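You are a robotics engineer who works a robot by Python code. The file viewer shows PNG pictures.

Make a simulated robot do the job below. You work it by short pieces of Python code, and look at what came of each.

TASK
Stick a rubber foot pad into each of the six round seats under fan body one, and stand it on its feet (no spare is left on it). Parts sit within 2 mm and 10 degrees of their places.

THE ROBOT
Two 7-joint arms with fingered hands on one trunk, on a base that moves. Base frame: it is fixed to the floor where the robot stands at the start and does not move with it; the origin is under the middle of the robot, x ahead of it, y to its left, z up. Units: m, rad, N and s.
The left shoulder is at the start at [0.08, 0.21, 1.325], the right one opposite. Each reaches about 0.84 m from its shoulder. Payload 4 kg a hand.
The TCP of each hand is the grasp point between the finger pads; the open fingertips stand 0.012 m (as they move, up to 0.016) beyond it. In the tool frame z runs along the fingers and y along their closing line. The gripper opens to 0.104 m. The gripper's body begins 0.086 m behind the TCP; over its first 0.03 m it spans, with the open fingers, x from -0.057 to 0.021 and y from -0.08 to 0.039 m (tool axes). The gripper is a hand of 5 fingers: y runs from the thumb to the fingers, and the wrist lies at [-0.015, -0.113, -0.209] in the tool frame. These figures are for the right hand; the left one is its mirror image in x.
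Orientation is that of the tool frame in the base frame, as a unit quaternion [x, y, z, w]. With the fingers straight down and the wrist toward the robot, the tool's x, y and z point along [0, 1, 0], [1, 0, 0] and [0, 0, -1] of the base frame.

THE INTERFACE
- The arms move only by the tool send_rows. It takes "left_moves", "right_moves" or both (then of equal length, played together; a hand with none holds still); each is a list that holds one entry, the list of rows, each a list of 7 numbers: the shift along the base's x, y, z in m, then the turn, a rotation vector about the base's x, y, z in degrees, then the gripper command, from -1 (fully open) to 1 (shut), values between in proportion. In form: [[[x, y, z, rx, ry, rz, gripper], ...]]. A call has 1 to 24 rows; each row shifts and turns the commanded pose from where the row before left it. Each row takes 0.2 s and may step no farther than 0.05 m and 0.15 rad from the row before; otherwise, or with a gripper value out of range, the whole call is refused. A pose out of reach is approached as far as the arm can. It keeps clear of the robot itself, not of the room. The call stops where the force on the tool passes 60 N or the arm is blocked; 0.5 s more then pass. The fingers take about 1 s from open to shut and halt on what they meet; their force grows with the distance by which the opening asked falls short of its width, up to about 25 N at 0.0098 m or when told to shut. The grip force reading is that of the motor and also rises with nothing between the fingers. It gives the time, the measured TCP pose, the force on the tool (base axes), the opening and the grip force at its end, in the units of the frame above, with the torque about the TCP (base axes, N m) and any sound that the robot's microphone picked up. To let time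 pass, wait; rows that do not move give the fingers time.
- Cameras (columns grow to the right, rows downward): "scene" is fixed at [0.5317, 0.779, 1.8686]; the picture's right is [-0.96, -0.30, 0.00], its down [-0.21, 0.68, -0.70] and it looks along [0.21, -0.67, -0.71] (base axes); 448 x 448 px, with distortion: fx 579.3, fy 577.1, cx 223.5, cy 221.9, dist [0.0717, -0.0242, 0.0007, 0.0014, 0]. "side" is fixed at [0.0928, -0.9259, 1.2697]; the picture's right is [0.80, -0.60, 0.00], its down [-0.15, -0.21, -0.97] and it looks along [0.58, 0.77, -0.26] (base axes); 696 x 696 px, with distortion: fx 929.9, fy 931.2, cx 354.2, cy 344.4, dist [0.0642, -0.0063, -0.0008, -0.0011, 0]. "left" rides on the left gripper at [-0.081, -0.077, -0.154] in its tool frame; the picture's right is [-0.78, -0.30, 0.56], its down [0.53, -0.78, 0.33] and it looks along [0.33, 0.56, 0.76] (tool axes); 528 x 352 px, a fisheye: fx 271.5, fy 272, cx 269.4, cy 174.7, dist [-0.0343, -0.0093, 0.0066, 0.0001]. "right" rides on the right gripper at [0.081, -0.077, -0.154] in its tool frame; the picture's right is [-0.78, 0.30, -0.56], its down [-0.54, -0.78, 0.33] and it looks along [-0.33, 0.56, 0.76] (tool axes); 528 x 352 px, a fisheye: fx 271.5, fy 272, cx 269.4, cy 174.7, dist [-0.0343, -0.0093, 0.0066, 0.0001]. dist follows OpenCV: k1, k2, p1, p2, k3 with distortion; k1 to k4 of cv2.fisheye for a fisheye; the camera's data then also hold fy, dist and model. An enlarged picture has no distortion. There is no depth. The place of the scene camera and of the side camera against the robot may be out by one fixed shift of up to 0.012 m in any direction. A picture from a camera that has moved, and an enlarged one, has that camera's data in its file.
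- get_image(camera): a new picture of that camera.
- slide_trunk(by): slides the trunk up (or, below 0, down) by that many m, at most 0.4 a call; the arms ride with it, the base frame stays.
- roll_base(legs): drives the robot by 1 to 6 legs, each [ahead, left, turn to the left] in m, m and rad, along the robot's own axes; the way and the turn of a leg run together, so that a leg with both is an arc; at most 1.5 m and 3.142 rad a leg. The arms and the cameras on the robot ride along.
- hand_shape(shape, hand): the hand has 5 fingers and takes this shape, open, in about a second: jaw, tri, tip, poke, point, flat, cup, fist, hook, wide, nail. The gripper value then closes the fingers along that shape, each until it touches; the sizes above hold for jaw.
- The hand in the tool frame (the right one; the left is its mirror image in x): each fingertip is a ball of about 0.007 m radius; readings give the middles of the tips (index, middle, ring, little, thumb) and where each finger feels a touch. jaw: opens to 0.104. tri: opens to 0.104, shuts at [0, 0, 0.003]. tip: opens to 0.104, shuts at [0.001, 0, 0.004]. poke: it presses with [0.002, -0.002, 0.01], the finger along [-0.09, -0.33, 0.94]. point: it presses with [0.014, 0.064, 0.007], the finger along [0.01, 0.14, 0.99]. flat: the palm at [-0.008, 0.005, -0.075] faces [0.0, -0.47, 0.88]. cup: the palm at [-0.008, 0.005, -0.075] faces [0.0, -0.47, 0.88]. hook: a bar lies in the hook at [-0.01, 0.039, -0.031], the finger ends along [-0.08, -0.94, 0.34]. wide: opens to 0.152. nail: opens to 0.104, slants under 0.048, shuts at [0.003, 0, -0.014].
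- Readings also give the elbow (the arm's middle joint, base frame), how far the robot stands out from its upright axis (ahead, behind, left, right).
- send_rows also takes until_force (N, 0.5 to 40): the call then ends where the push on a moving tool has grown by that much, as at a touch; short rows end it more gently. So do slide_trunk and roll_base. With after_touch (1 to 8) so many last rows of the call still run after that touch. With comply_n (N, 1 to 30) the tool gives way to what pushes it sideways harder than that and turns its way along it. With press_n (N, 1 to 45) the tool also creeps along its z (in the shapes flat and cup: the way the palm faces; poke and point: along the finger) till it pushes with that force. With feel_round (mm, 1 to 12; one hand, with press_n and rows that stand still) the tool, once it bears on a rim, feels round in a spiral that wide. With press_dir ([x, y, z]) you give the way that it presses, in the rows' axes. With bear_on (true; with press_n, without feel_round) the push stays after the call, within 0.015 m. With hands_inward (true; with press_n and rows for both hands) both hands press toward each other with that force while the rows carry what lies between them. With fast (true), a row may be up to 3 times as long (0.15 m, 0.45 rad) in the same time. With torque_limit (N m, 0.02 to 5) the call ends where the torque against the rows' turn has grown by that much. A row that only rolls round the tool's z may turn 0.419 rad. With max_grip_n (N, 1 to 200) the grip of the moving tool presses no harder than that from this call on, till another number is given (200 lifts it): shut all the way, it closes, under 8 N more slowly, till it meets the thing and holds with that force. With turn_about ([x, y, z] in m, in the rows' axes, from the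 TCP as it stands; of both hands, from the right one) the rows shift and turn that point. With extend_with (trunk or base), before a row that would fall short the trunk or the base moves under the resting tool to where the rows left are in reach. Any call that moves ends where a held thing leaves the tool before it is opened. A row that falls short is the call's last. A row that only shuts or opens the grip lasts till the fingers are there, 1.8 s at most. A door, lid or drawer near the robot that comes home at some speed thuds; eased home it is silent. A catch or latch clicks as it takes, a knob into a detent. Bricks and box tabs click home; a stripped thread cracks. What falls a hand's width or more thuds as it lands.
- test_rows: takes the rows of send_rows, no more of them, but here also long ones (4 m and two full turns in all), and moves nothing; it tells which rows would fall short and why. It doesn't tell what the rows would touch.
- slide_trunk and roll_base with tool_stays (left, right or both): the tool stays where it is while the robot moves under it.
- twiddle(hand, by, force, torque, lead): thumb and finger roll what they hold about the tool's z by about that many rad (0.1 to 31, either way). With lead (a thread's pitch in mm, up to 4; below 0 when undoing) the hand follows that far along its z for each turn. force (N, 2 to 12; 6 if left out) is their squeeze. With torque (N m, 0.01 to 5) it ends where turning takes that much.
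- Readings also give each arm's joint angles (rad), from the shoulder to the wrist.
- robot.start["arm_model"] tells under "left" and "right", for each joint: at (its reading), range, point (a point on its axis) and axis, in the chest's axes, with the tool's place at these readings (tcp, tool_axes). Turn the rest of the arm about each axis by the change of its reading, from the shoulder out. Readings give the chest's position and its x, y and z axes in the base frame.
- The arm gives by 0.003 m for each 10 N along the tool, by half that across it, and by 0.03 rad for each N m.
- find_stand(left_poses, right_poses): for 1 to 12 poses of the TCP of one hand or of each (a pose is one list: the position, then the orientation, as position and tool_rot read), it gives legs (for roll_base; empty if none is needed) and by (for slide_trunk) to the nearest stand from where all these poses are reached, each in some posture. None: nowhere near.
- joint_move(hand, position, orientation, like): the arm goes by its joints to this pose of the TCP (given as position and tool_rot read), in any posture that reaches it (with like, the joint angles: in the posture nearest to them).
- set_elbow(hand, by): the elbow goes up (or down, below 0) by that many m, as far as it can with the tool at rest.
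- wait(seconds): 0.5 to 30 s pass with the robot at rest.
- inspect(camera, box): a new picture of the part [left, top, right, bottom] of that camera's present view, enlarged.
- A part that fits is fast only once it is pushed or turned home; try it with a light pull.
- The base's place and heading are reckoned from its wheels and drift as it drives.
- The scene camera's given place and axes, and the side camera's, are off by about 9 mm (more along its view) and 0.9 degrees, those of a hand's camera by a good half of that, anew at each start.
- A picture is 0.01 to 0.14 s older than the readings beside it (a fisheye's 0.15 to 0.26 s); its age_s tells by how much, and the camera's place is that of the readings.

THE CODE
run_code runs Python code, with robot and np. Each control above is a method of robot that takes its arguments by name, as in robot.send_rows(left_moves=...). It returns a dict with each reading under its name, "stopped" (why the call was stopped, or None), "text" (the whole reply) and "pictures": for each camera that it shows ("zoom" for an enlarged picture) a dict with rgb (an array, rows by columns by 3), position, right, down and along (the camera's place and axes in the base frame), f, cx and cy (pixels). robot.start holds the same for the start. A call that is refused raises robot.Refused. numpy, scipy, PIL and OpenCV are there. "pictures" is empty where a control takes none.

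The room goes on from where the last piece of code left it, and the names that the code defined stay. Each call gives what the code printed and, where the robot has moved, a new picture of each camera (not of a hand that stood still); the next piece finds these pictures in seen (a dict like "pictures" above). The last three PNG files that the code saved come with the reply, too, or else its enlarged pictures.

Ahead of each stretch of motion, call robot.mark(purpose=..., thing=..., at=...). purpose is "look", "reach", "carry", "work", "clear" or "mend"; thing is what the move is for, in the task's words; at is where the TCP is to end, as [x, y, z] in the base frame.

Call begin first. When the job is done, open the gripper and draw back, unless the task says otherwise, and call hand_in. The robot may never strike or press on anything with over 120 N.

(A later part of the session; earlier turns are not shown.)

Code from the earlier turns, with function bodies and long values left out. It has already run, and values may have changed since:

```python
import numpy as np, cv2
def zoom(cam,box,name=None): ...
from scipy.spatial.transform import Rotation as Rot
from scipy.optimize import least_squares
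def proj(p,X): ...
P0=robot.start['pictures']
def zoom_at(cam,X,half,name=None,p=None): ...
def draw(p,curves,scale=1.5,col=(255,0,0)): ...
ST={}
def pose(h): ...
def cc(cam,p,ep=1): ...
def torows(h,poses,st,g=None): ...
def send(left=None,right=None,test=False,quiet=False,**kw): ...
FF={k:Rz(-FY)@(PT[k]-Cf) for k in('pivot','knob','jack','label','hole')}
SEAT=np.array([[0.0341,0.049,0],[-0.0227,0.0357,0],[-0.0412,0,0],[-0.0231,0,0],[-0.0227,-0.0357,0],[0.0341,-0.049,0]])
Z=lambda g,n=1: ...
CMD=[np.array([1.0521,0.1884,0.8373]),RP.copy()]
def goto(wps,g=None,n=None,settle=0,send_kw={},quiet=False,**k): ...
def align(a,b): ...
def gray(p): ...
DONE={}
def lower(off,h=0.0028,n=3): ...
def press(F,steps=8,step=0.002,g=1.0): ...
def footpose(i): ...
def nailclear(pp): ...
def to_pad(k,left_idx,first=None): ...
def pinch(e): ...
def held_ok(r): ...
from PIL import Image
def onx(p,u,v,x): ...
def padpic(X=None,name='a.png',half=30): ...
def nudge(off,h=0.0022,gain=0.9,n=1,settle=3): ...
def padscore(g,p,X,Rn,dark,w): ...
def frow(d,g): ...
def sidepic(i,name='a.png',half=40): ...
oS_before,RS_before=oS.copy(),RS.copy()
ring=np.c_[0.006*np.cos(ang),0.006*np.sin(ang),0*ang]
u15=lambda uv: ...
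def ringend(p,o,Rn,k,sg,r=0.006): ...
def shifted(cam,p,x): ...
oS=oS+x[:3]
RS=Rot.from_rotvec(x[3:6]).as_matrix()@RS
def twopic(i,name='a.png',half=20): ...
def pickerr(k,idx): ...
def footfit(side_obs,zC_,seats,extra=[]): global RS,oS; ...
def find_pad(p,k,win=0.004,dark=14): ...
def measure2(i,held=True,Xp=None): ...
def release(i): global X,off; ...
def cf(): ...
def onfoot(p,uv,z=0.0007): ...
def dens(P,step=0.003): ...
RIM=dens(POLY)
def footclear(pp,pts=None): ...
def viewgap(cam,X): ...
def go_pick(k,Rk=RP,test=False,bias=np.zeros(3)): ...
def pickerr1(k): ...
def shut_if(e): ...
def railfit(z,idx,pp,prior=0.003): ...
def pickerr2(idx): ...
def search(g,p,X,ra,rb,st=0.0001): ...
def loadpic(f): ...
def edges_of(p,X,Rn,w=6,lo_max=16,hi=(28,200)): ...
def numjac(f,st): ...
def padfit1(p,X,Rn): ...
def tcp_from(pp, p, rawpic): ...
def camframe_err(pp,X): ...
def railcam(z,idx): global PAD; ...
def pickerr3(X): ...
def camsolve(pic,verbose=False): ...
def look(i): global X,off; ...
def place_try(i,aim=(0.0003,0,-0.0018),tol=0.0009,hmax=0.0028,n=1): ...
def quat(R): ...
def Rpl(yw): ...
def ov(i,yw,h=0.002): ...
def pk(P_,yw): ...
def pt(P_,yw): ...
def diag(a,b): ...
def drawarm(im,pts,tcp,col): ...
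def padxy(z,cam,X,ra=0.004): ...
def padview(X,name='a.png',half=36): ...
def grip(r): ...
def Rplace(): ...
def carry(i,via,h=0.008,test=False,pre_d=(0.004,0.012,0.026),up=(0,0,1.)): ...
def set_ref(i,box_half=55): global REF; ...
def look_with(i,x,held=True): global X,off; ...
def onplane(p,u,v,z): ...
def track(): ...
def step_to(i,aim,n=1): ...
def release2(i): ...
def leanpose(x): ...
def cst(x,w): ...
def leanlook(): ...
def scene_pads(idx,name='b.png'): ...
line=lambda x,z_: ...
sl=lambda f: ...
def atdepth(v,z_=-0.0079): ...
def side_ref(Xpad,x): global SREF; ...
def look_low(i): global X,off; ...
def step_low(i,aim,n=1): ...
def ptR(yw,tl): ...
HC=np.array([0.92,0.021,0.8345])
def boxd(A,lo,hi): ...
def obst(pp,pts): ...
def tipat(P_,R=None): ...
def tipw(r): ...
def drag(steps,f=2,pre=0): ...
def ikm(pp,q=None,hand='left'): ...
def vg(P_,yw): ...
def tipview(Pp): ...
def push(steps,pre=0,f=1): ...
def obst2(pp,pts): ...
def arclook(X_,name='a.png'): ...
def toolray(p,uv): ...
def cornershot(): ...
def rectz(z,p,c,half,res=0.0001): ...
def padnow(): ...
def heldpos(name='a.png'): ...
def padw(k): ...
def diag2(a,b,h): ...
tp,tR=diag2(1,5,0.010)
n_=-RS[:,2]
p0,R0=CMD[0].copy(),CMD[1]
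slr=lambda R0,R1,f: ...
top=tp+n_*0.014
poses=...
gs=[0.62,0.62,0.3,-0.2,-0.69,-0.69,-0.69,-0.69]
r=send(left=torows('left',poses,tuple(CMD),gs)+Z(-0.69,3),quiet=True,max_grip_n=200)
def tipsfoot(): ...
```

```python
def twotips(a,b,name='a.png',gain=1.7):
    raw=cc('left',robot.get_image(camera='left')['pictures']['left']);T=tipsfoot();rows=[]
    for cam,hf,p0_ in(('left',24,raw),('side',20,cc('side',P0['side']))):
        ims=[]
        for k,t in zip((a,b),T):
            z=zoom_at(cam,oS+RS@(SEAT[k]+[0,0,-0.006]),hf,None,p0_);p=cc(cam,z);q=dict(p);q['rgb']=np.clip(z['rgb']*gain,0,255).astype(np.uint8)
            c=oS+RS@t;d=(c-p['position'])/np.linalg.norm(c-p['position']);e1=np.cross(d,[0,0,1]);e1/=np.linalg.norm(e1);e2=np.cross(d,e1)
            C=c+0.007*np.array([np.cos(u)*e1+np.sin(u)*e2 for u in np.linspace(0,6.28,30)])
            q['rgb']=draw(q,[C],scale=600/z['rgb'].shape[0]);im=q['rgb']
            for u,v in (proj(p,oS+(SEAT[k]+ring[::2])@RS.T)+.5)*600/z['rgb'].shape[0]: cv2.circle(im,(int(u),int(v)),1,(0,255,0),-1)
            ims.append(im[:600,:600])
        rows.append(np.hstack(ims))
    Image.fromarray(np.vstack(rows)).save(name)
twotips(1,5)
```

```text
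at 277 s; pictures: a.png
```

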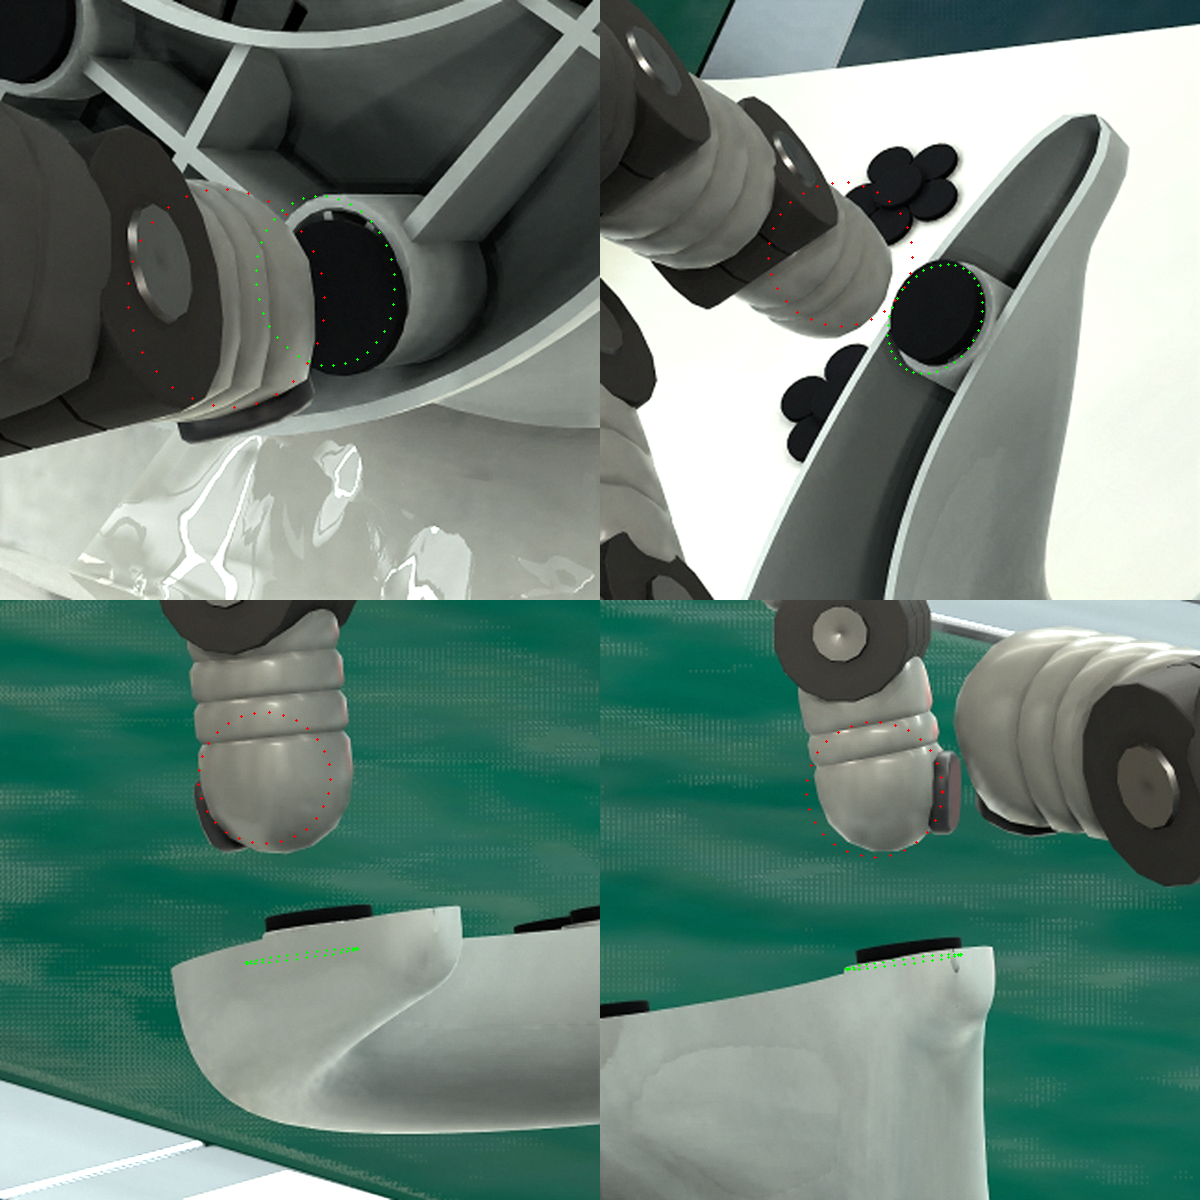

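```python
robot.mark(purpose='work',thing='rubber foot pads in seats 1 and 5',at=[float(a) for a in diag2(1,5,0)[0]])
r=goto([(CMD[0]+RS@np.array([0,-0.0005,0.007]),CMD[1])],g=-0.69,n=2,quiet=True)
def rep(r):
    pl_,Rl=pose('left');F=np.array(r.get('left_mean force',r['left_wrist_force']))
    print(r['stopped'],'F foot',np.round(RS.T@F,1),'torque tool',np.round(Rl.T@np.array(r['left_ft_torque']),2),'open',r['left_opening'],'tcp foot',np.round(RS.T@(pl_-oS)*1e3,1))
    for t in r.get('left_touch') or []:
        if t: print('  touch foot',np.round(RS.T@(pl_+Rl@np.array(t)-oS)*1e3,1))
r=send(left=Z(-0.69,5),press_n=5,quiet=True);rep(r);twotips(1,5)
```

```text
None F foot [ 0.2  0.1 -2.4] torque tool [ 0.08 -0.03 -0.03] open 0.0874 tcp foot [  4.6  -8.1 -11. ]
  touch foot [ 34.5 -52.1  -1.3]
  touch foot [-25.8  38.4  -0.1]
at 279 s; pictures: scene, left, side, a.png
```

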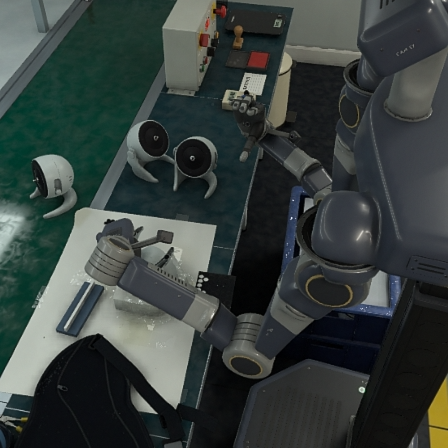

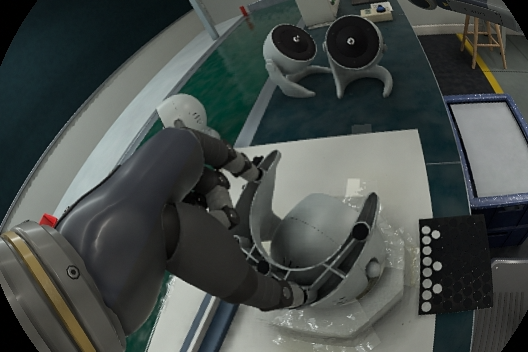

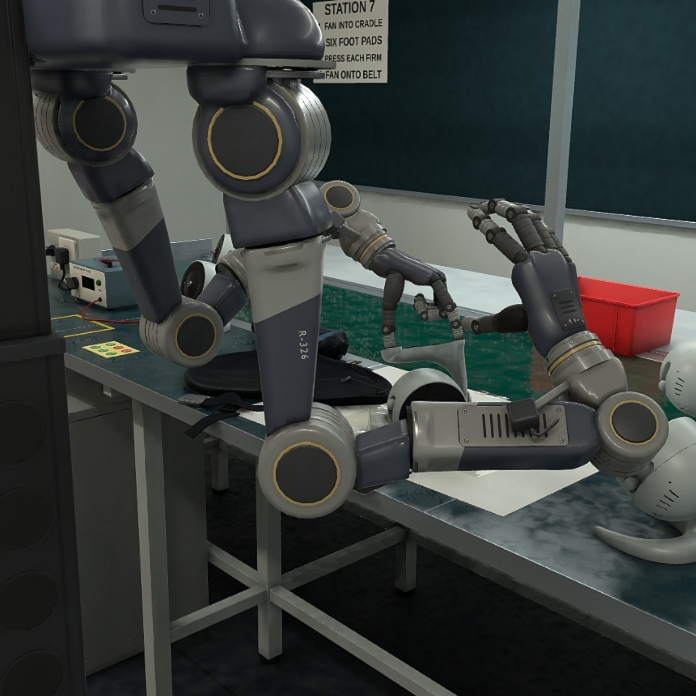

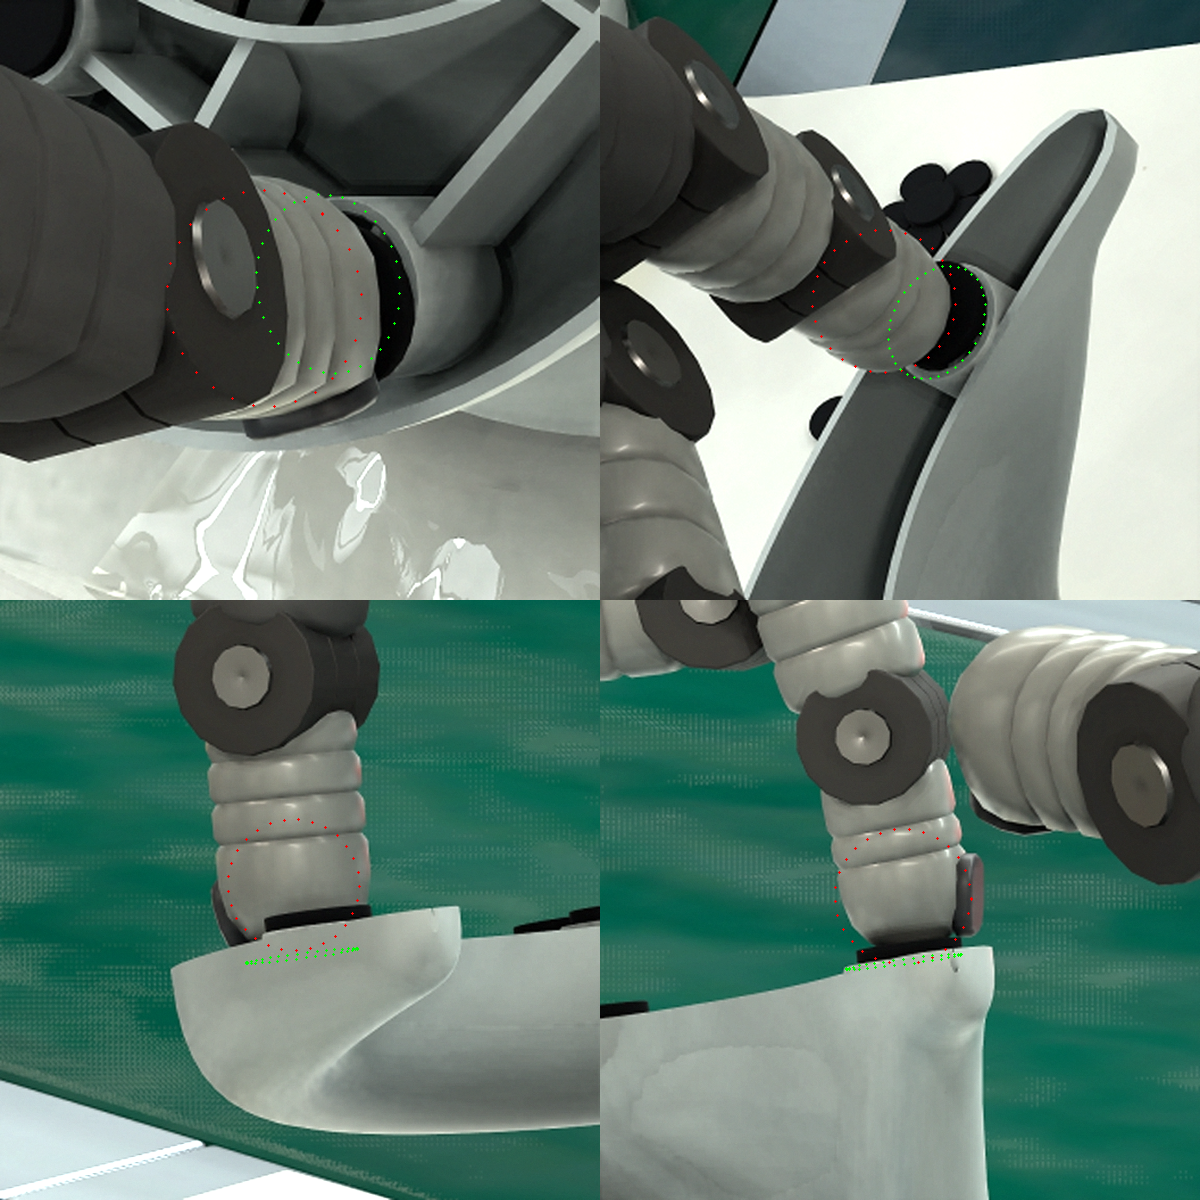

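```python
def sidecrop(k,hf=14):
    z=zoom_at('side',oS+RS@(SEAT[k]+[0,0,-0.002]),hf,None,cc('side',P0['side']));return z
def leftcrop(k,hf=20):
    raw=cc('left',robot.get_image(camera='left')['pictures']['left']);return zoom_at('left',oS+RS@SEAT[k],hf,None,raw)
def snap(ks): return [cv2.resize(np.clip(f(k)['rgb']*1.9,0,255).astype(np.uint8),(400,400),interpolation=cv2.INTER_AREA) for k in ks for f in(leftcrop,sidecrop)]
print(ST['left_touch'],ST['left_fingertips'])
S1=snap((1,5))
r=send(left=Z(-0.62,4),press_n=3,quiet=True);rep(r)
S2=snap((1,5));Image.fromarray(np.vstack([np.hstack(S1),np.hstack(S2)])).save('a.png')
```

```text
[[-0.0007, 0.0532, 0.01], None, None, None, [-0.0004, -0.0556, 0.0105]] [[-0.0008, 0.0509, 0.0045], [0.0093, -0.0031, -0.0474], [0.0249, -0.0066, -0.0551], [0.0366, -0.0082, -0.0616], [-0.0002, -0.0519, 0.003]]
None F foot [ 0.3  0.6 -3.7] torque tool [-0.02  0.02  0.01] open 0.0846 tcp foot [  4.7  -8.1 -11.4]
at 280 s; pictures: scene, side, a.png
```

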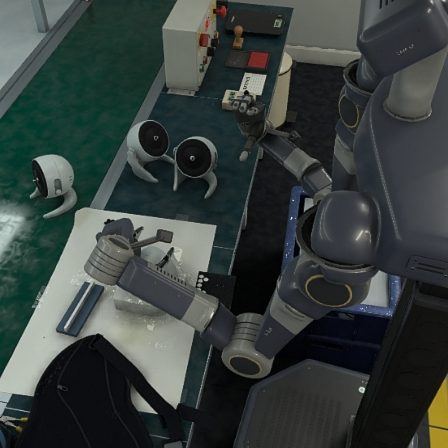

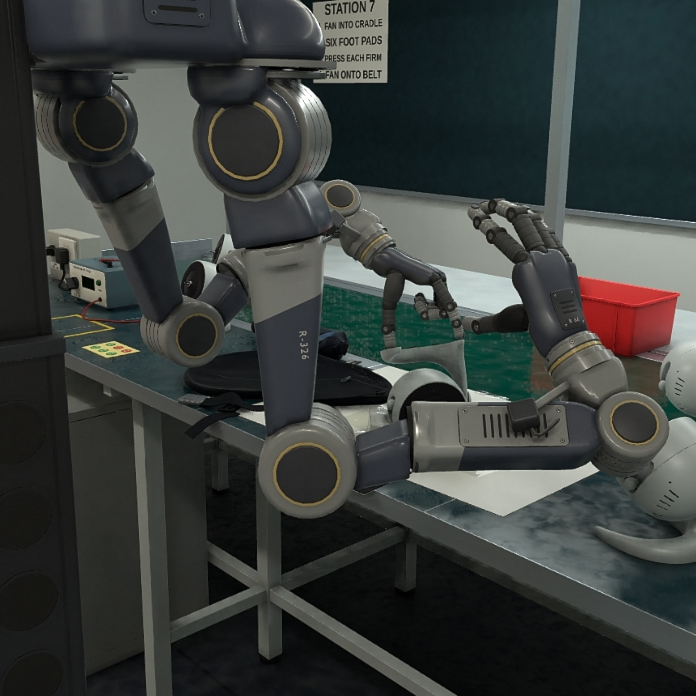

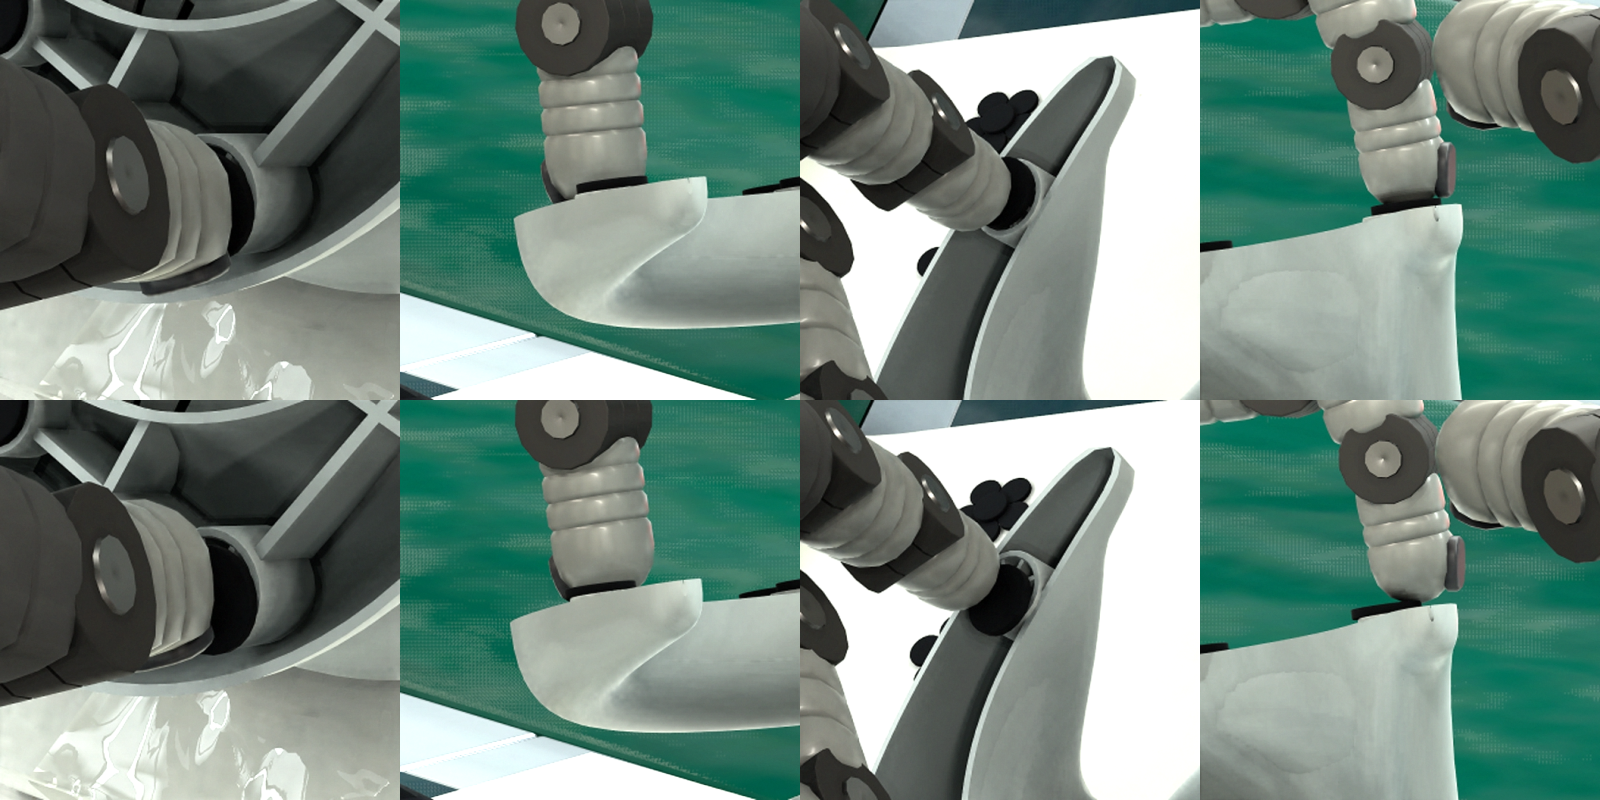

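```python
print(r['text'][:900]);twotips(1,5)
```

```text
clock: 280.2
left_position: [0.9366, 0.0452, 0.9306]
left_tool_rot: [0.942, 0.289, -0.088, 0.147]
left_wrist_force: [0.1, -0.3, -0.4]
left_mean force: [-0.35, 1.11, 3.55]
left_ft_torque: [0.0, -0.03, 0.0]
left_opening: 0.0846
left_grip_force: 0.1
left_shape: nail
left_fingertips: [[0.0008, 0.0515, 0.0043], [0.0093, -0.0031, -0.0474], [0.0249, -0.0065, -0.0571], [0.0366, -0.0082, -0.0616], [0.0003, -0.0511, 0.0032]]
left_joint angles: [-0.037, 0.461, 0.037, 1.562, 0.812, -1.587, -0.679]
left_elbow: [0.6353, 0.2118, 0.9511]
right_position: [0.7719, -0.2196, 1.0887]
right_tool_rot: [0.0, 0.673, 0.74, 0.018]
right_wrist_force: [0.0, -0.7, 0.5]
right_mean force: [-0.09, -0.17, -0.03]
right_ft_torque: [0.0, 0.01, 0.01]
right_opening: 0.1084
right_grip_force: 0.0
right_shape: wide
right_fingertips: [[0.0066, 0.0595, 0.002], [-0.011, 0.0625, 0.0021], [-0.0263, 0.0632, -0.0018], [-0.0436, 0.0603,
at 280 s; pictures: a.png
```

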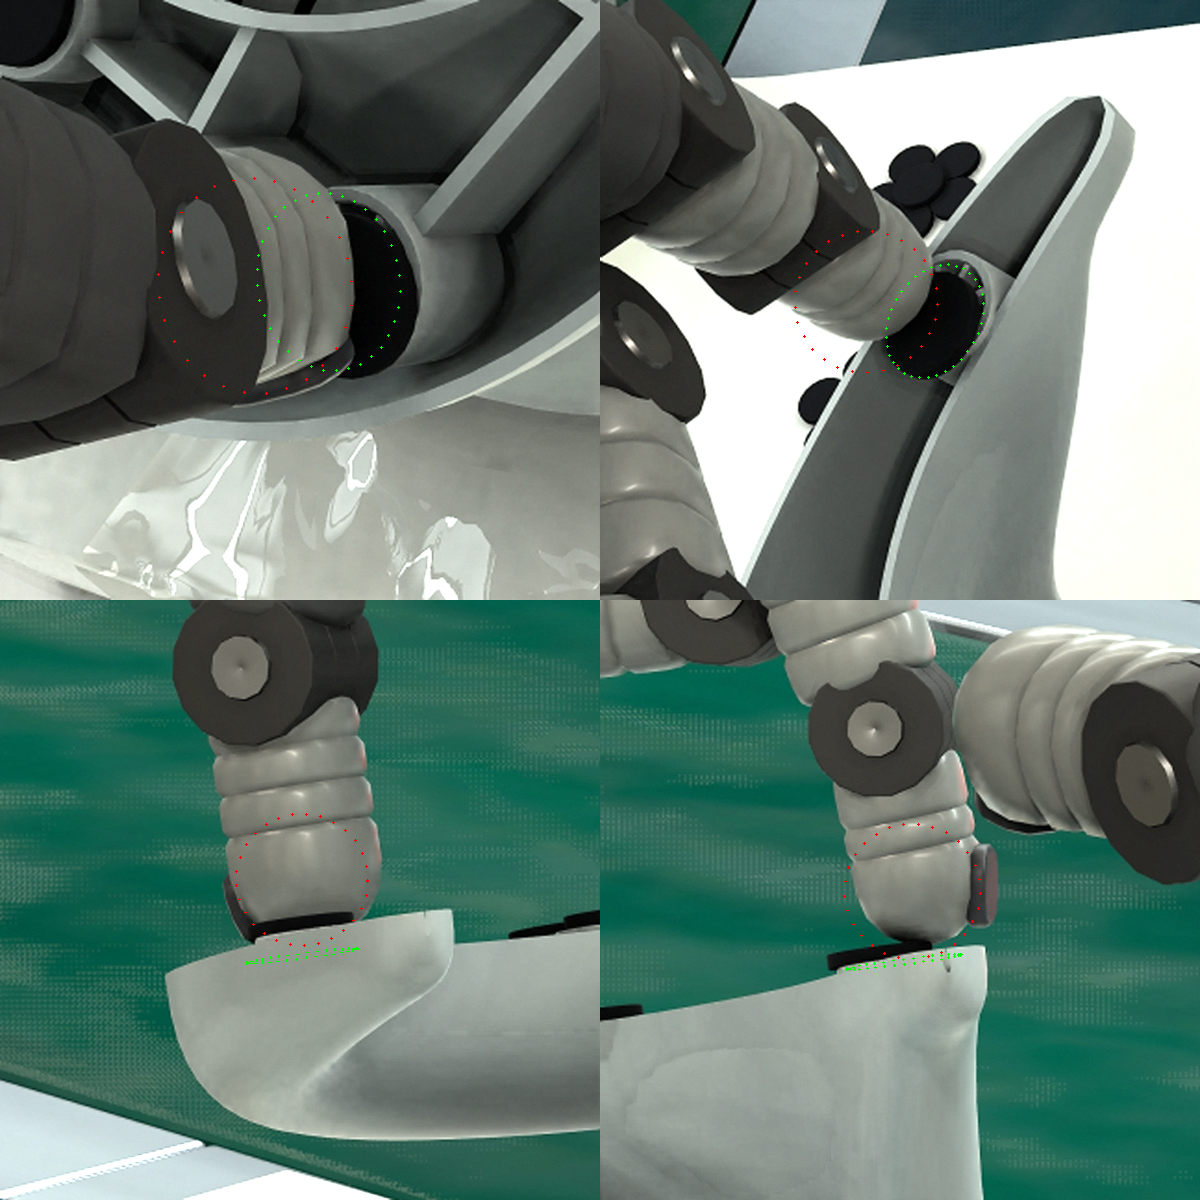

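```python
raw=cc('left',robot.get_image(camera='left')['pictures']['left']);ims=[]
for k in(0,3,4,2):
    z=zoom_at('left',oS+RS@SEAT[k],16,None,raw);ims.append(cv2.resize(np.clip(z['rgb']*2.2,0,255).astype(np.uint8),(450,450),interpolation=cv2.INTER_CUBIC))
z=zoom_at('side',oS+[0,0,0.004],46,None,cc('side',P0['side']));p=cc('side',z);q=dict(p);q['rgb']=np.clip(z['rgb']*1.5,0,255).astype(np.uint8)
im=draw(q,[oS+(SEAT[k]+ring[::6])@RS.T for k in range(6)],scale=1800/z['rgb'].shape[1]);h_=im.shape[0]
Image.fromarray(np.vstack([np.hstack(ims),im[h_//2-250:h_//2+250,:1800]])).save('a.png')
```

```text
at 280 s; pictures: a.png
```

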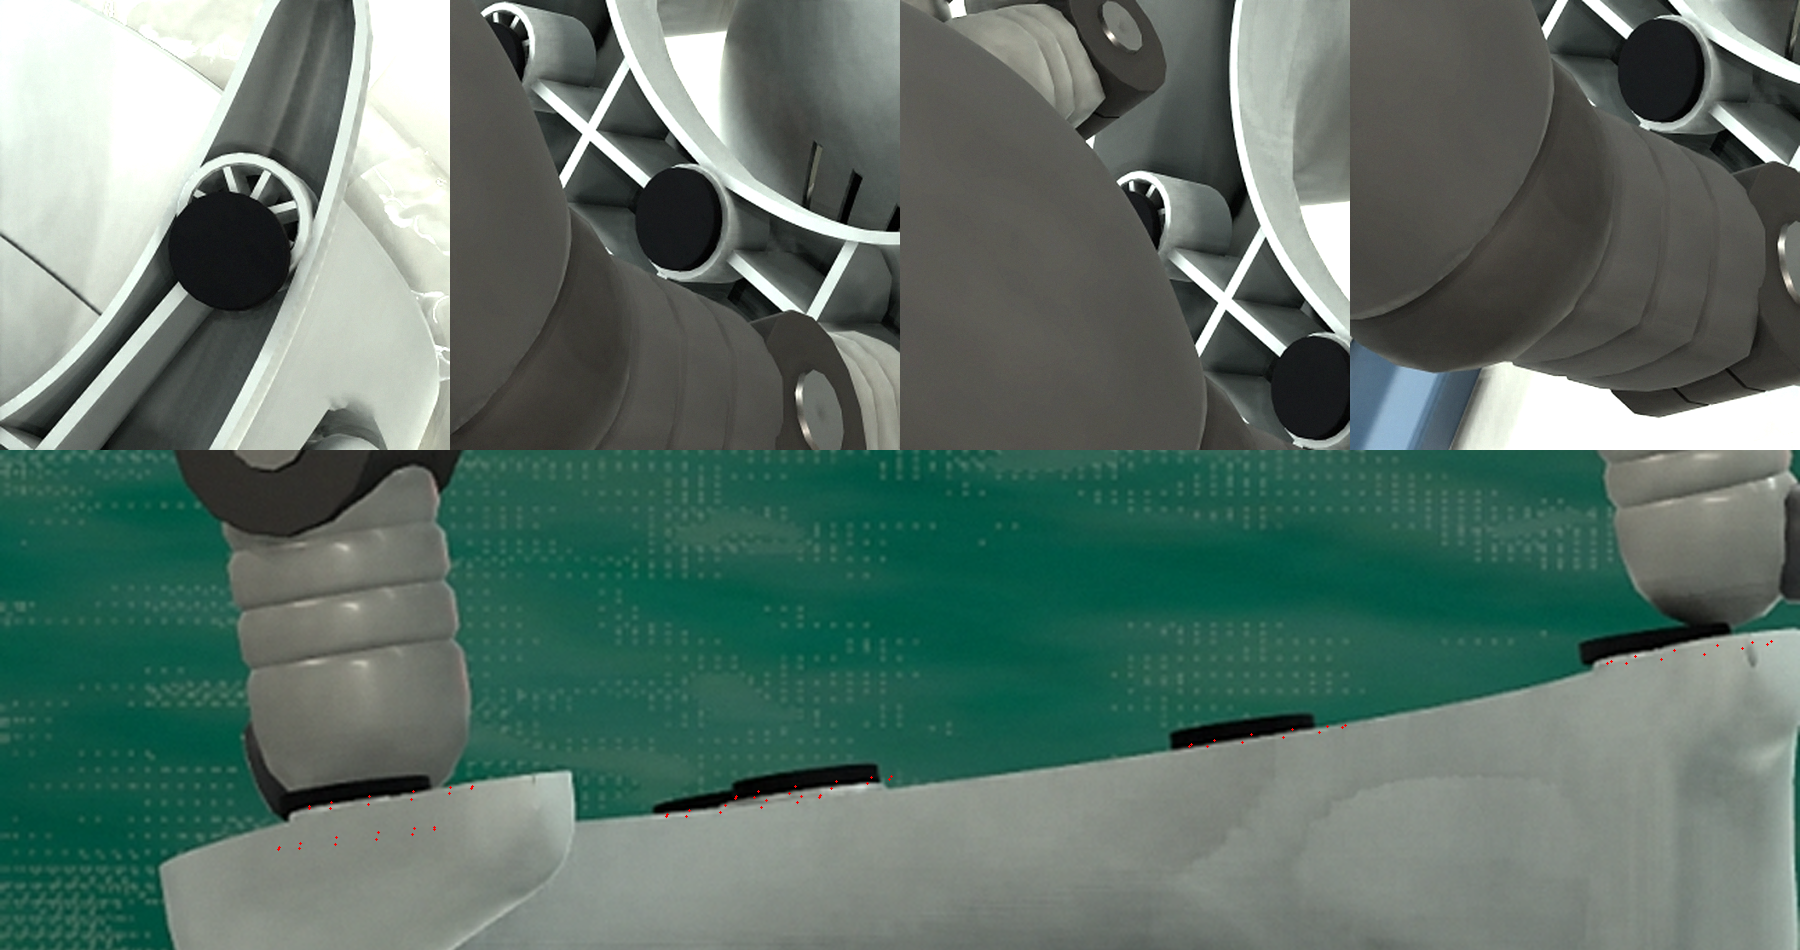

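```python
ps=cc('side',P0['side']);k_=40/600
obsS=[(np.array([0.0604,0.0445,0.0007]),(-9,3)),(np.array([0.0604,-0.0445,0.0007]),(-8,-1)),(np.array([0.0,0.058,0.001]),(-6,5)),(SEAT[5],(-7,0)),(SEAT[0],(-7,3))]
def f(w):
    Q=Rot.from_rotvec(w).as_matrix()
    return np.concatenate([proj(ps,HC+Q@(oS+RS@P_-HC))[0]-proj(ps,oS+RS@P_)[0]-np.array(d)*k_ for P_,d in obsS]+[w/0.5])
s=least_squares(f,np.zeros(3));print(np.degrees(s.x),np.round(s.fun[:-3]/k_,1))
Q=Rot.from_rotvec(s.x).as_matrix();oS=HC+Q@(oS-HC);RS=Q@RS;print(oS,RS,np.degrees(np.arccos(-RS[2,2])))
print('HC in foot',RS.T@(HC-oS))
print(np.round(RIM[(RIM[:,0]>0.04)]*1e3,1));print(RIM[:,0].min())
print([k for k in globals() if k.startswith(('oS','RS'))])
```

```text
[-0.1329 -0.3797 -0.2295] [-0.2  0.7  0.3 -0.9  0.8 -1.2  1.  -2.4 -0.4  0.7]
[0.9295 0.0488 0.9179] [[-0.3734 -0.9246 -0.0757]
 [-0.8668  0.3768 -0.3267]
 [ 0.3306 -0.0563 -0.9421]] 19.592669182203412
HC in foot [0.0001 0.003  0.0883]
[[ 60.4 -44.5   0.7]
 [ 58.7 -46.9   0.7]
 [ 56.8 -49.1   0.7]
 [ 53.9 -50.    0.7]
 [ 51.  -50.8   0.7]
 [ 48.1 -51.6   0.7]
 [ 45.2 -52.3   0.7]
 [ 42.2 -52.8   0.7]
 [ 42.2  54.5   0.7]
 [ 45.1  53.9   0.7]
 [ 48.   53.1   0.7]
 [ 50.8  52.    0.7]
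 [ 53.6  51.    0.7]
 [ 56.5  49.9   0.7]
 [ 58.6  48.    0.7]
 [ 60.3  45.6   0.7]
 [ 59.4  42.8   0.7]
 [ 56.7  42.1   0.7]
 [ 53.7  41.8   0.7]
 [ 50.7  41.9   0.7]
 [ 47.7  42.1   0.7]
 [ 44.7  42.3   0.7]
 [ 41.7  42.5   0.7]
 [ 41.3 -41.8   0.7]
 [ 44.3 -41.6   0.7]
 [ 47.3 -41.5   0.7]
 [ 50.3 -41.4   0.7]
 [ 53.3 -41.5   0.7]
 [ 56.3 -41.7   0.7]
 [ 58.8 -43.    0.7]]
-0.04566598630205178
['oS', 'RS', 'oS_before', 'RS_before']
at 280 s; pictures: none, as the robot has not moved
```

```python
print(oS_before,RS_before,np.degrees(np.arccos(-RS_before[2,2])),oS_before+RS_before@np.array([0,0.003,0.0885]))
print(np.degrees(Rot.from_matrix(RS_before@RS.T).as_rotvec()),np.degrees(Rot.from_matrix(align(RS[:,2],np.array([0,0,-1.]))).as_rotvec()))
def twopose(A,B,h):
    A,B=oS+RS@np.array(A),oS+RS@np.array(B);y=(B-A)/np.linalg.norm(B-A);z=RS[:,2];x=np.cross(y,z);x/=np.linalg.norm(x);R=np.c_[x,np.cross(z,x),z]
    return (A+B)/2-z*(0.007+h)-R@np.array([0,0,0.004]),R
TA,TB=[0.053,0.0462,0.0007],[0.053,-0.0458,0.0007]
pp=twopose(TA,TB,0);q0=np.array(ST['left_joint angles']);chest=np.array(ST['chest position'])
wv=Rot.from_matrix(align(RS[:,2],np.array([0,0,-1.]))).as_rotvec();ax=wv/np.linalg.norm(wv)
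for a in(0,8,16):
    Q=Rot.from_rotvec(ax*np.radians(a)).as_matrix();q=(HC+Q@(pp[0]-HC),Q@pp[1]);print(a,np.round(q[0],4),np.round(ikm(q)[:2],3))
print(FF)
```

```text
[0.9315 0.028  0.9265] [[-0.2668 -0.9604 -0.0801]
 [-0.9602  0.272  -0.0632]
 [ 0.0825  0.06   -0.9948]] 5.854201451746599 [0.9215 0.0232 0.8387]
[15.9761  1.5206  6.2929] [19.0864 -4.4251  0.    ]
0 [0.9103 0.0063 0.9451] [0.    0.523]
8 [ 0.9068 -0.0086  0.9417] [0.    0.489]
16 [ 0.9035 -0.0228  0.9362] [0.    0.452]
{'pivot': array([-0.0062, -0.0683, -0.0009]), 'knob': array([ 0.0122,  0.0538, -0.0088]), 'jack': array([-0.0348, -0.0089, -0.0656]), 'label': array([-0.0491,  0.0004, -0.0203]), 'hole': array([-0.0268,  0.0451,  0.0129]), 'necktip': array([ 0.0005, -0.0591,  0.0148]), 'shaft': array([0.0475, 0.    , 0.0192]), 's0': array([ 0.034 ,  0.0453, -0.0885]), 's1': array([-0.0225,  0.0326, -0.0885]), 's2': array([-0.0408, -0.0027, -0.0885]), 's3': array([-0.0227, -0.0028, -0.0885]), 's4': array([-0.0229, -0.0382, -0.0885]), 's5': array([ 0.0334, -0.0517, -0.0885]), 'tipL': array([ 0.063,  0.04 , -0.083]), 'tipR': array([ 0.063, -0.049, -0.083])}
at 280 s; pictures: none, as the robot has not moved
```

```python
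CMD[0],CMD[1]=pose('left')[0],CMD[1];n_=-RS[:,2];p0,R0=CMD[0].copy(),CMD[1]
tp,tR=twopose(TA,TB,0.005);top=tp+n_*0.010;GT=-0.475
poses=[(p0+n_*0.002,R0),(p0+n_*0.006,R0),(p0+n_*0.013,R0)]+[((p0+n_*0.015)*(1-f)+top*f,slr(R0,tR,f)) for f in(0.12,0.35,0.6,0.85,1)]+[(top-n_*0.006,tR),(tp,tR)]
print([round(float((q[0]-oS)@n_)*1e3) for q in poses])
gs=[-0.62]*4+[GT]*6
robot.mark(purpose='mend',thing='fan body one (roll it level in the cradle)',at=[float(a) for a in tp])
r=send(left=torows('left',poses,tuple(CMD),gs)+Z(GT,3),quiet=True);CMD[0],CMD[1]=tp,tR
print(r['stopped'],r['left_opening'],np.round((tipsfoot()-np.array([TA,TB]))*1e3,1))
def footpic(name='a.png'):
    raw=cc('left',robot.get_image(camera='left')['pictures']['left']);uv=proj(raw,oS+np.r_[SEAT,[TA,TB]]@RS.T);lo=np.maximum(uv.min(0)-22,0);hi=np.minimum(uv.max(0)+22,[528,352])
    zl=zoom('left',[*lo,*hi]);a=cv2.resize(np.clip(zl['rgb']*1.9,0,255).astype(np.uint8),None,fx=1300/zl['rgb'].shape[1],fy=1300/zl['rgb'].shape[1],interpolation=cv2.INTER_CUBIC)
    z=zoom_at('side',oS+[0,-0.005,0.006],52,None,cc('side',P0['side']));p=cc('side',z);q=dict(p);q['rgb']=np.clip(z['rgb']*1.5,0,255).astype(np.uint8)
    im=draw(q,[oS+(SEAT[k]+ring[::6])@RS.T for k in range(6)],scale=1300/z['rgb'].shape[1]);h_=im.shape[0]
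    Image.fromarray(np.vstack([a[:,:1300],im[h_//2-260:h_//2+240,:1300]])).save(name);return zl,z
footpic();
```

```text
[13, 17, 24, 26, 26, 26, 25, 25, 19, 15]
None 0.0766 [[  1.2   2.4 -12.8]
 [  1.6   3.  -11.7]]
at 283 s; pictures: scene, left, side, a.png
```

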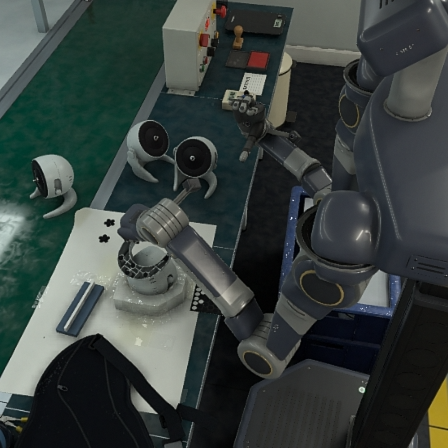

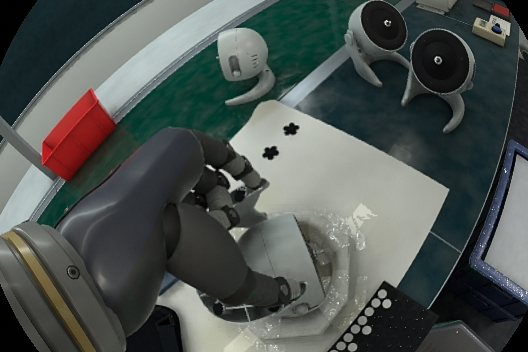

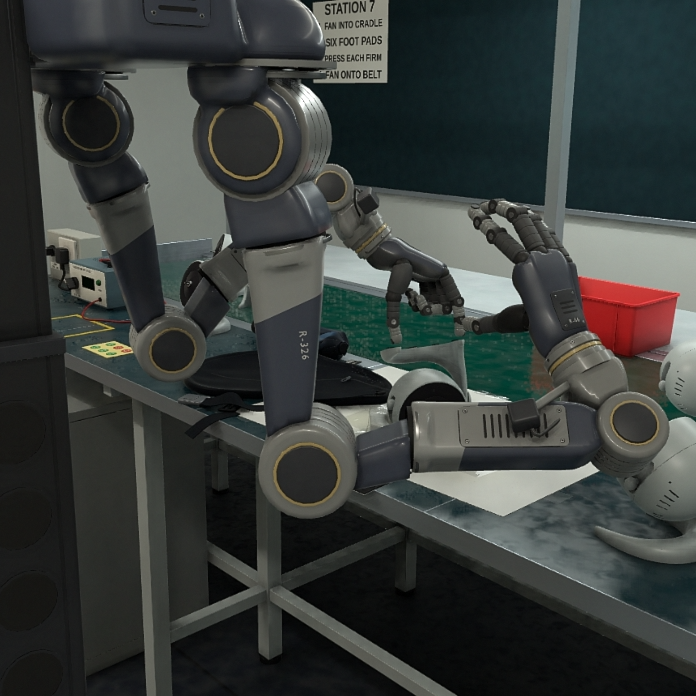

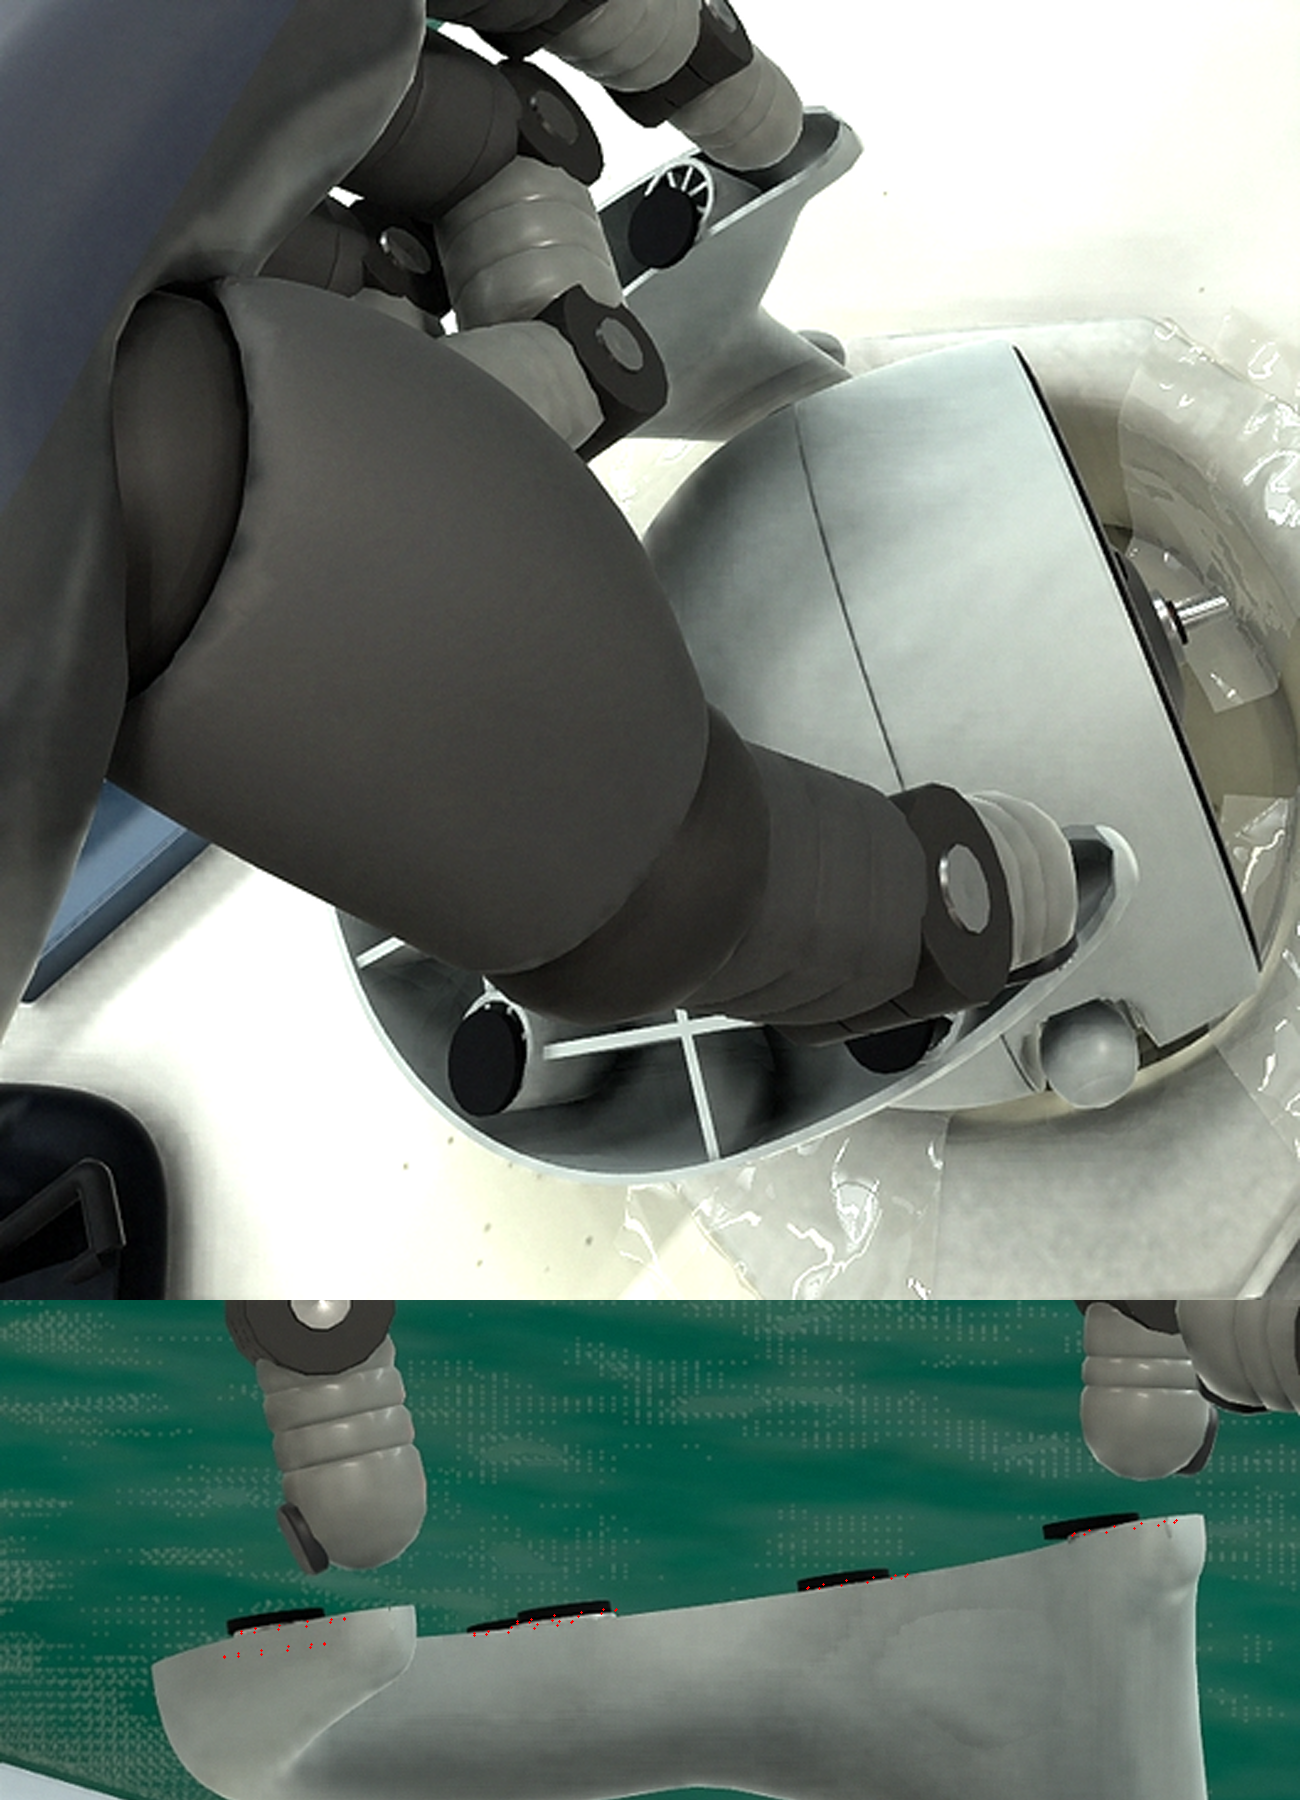

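```python
z=zoom_at('side',oS+[0,-0.005,0.006],52,None,cc('side',P0['side']));p=cc('side',z);sc=1300/z['rgb'].shape[1]
for T_ in(TA,TB):
    print((proj(p,oS+RS@(np.array(T_)+[0,0,-0.012]))[0]+.5)*sc+[0,1300-(650-260)])
print((proj(p,oS+tipsfoot()@RS.T)+.5)*sc+[0,1300-390])
raw=cc('left',robot.get_image(camera='left')['pictures']['left']);ims=[]
for k in(5,1,0):
    z=zoom_at('left',oS+RS@SEAT[k],14,None,raw);ims.append(cv2.resize(np.clip(z['rgb']*2.2,0,255).astype(np.uint8),(550,550),interpolation=cv2.INTER_CUBIC))
Image.fromarray(np.hstack(ims)).save('a.png')
```

```text
[ 349.3516 1507.2086]
[1139.9826 1416.04  ]
[[ 330.2782 1501.8322]
 [1119.7622 1420.719 ]]
at 283 s; pictures: a.png
```

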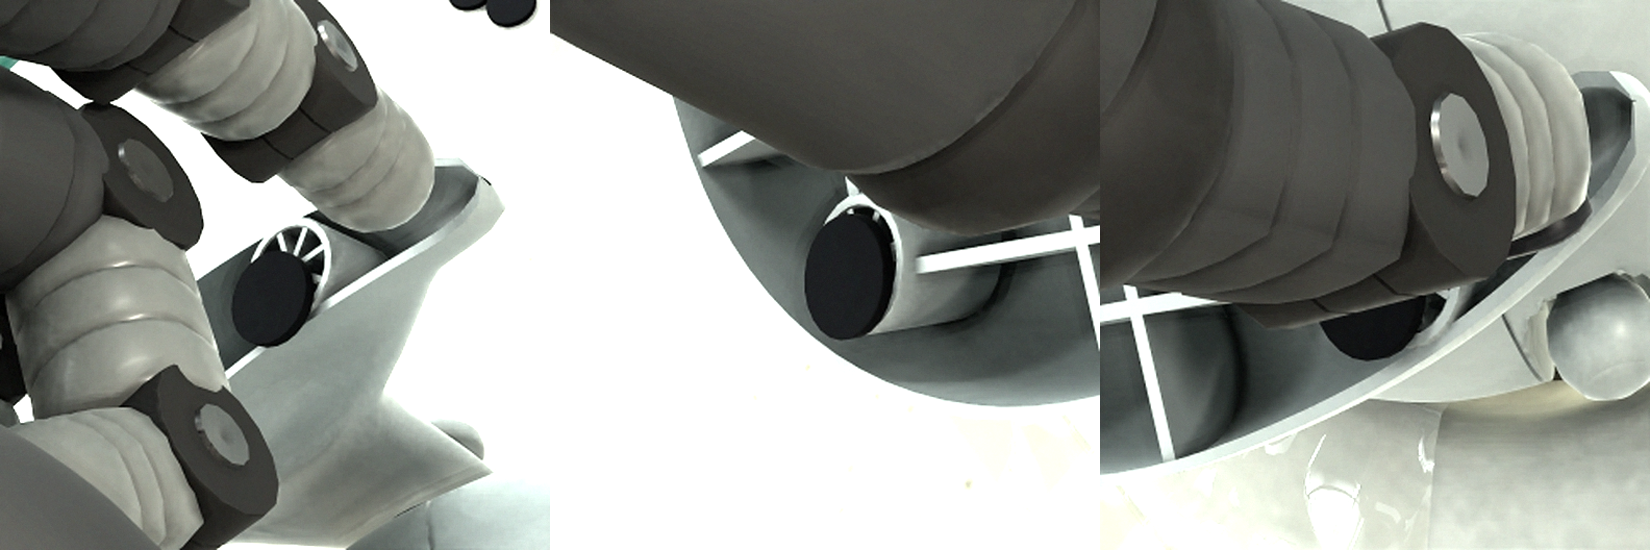

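```python
PIV=HC+[0,-0.013,0.006];n_=-RS[:,2]
pc=CMD[0]-n_*0.0052;Rc=CMD[1]
def rolled(a,pre=0): Q=Rot.from_rotvec(ax*np.radians(a)).as_matrix();return (PIV+Q@(pc-n_*pre-PIV),Q@Rc)
poses=[(CMD[0]-n_*d,Rc) for d in(0.002,0.0035,0.0045)]+[rolled(a) for a in(0.15,0.6,1.4,2.5,3.8,5.1,6.2,7)]
robot.mark(purpose='mend',thing='fan body one (roll it level in the cradle)',at=[float(a) for a in rolled(13)[0]])
r=send(left=torows('left',poses,tuple(CMD),GT)+Z(GT,2),quiet=True);CMD[0],CMD[1]=poses[-1];rep(r);footpic();
```

```text
None F foot [-0.5 -0.2 -1.6] torque tool [-0.05  0.01 -0.02] open 0.0798 tcp foot [65.7 -1.2 -6. ]
  touch foot [ 63.4 -46.6   4.7]
at 286 s; pictures: scene, left, side, a.png
```

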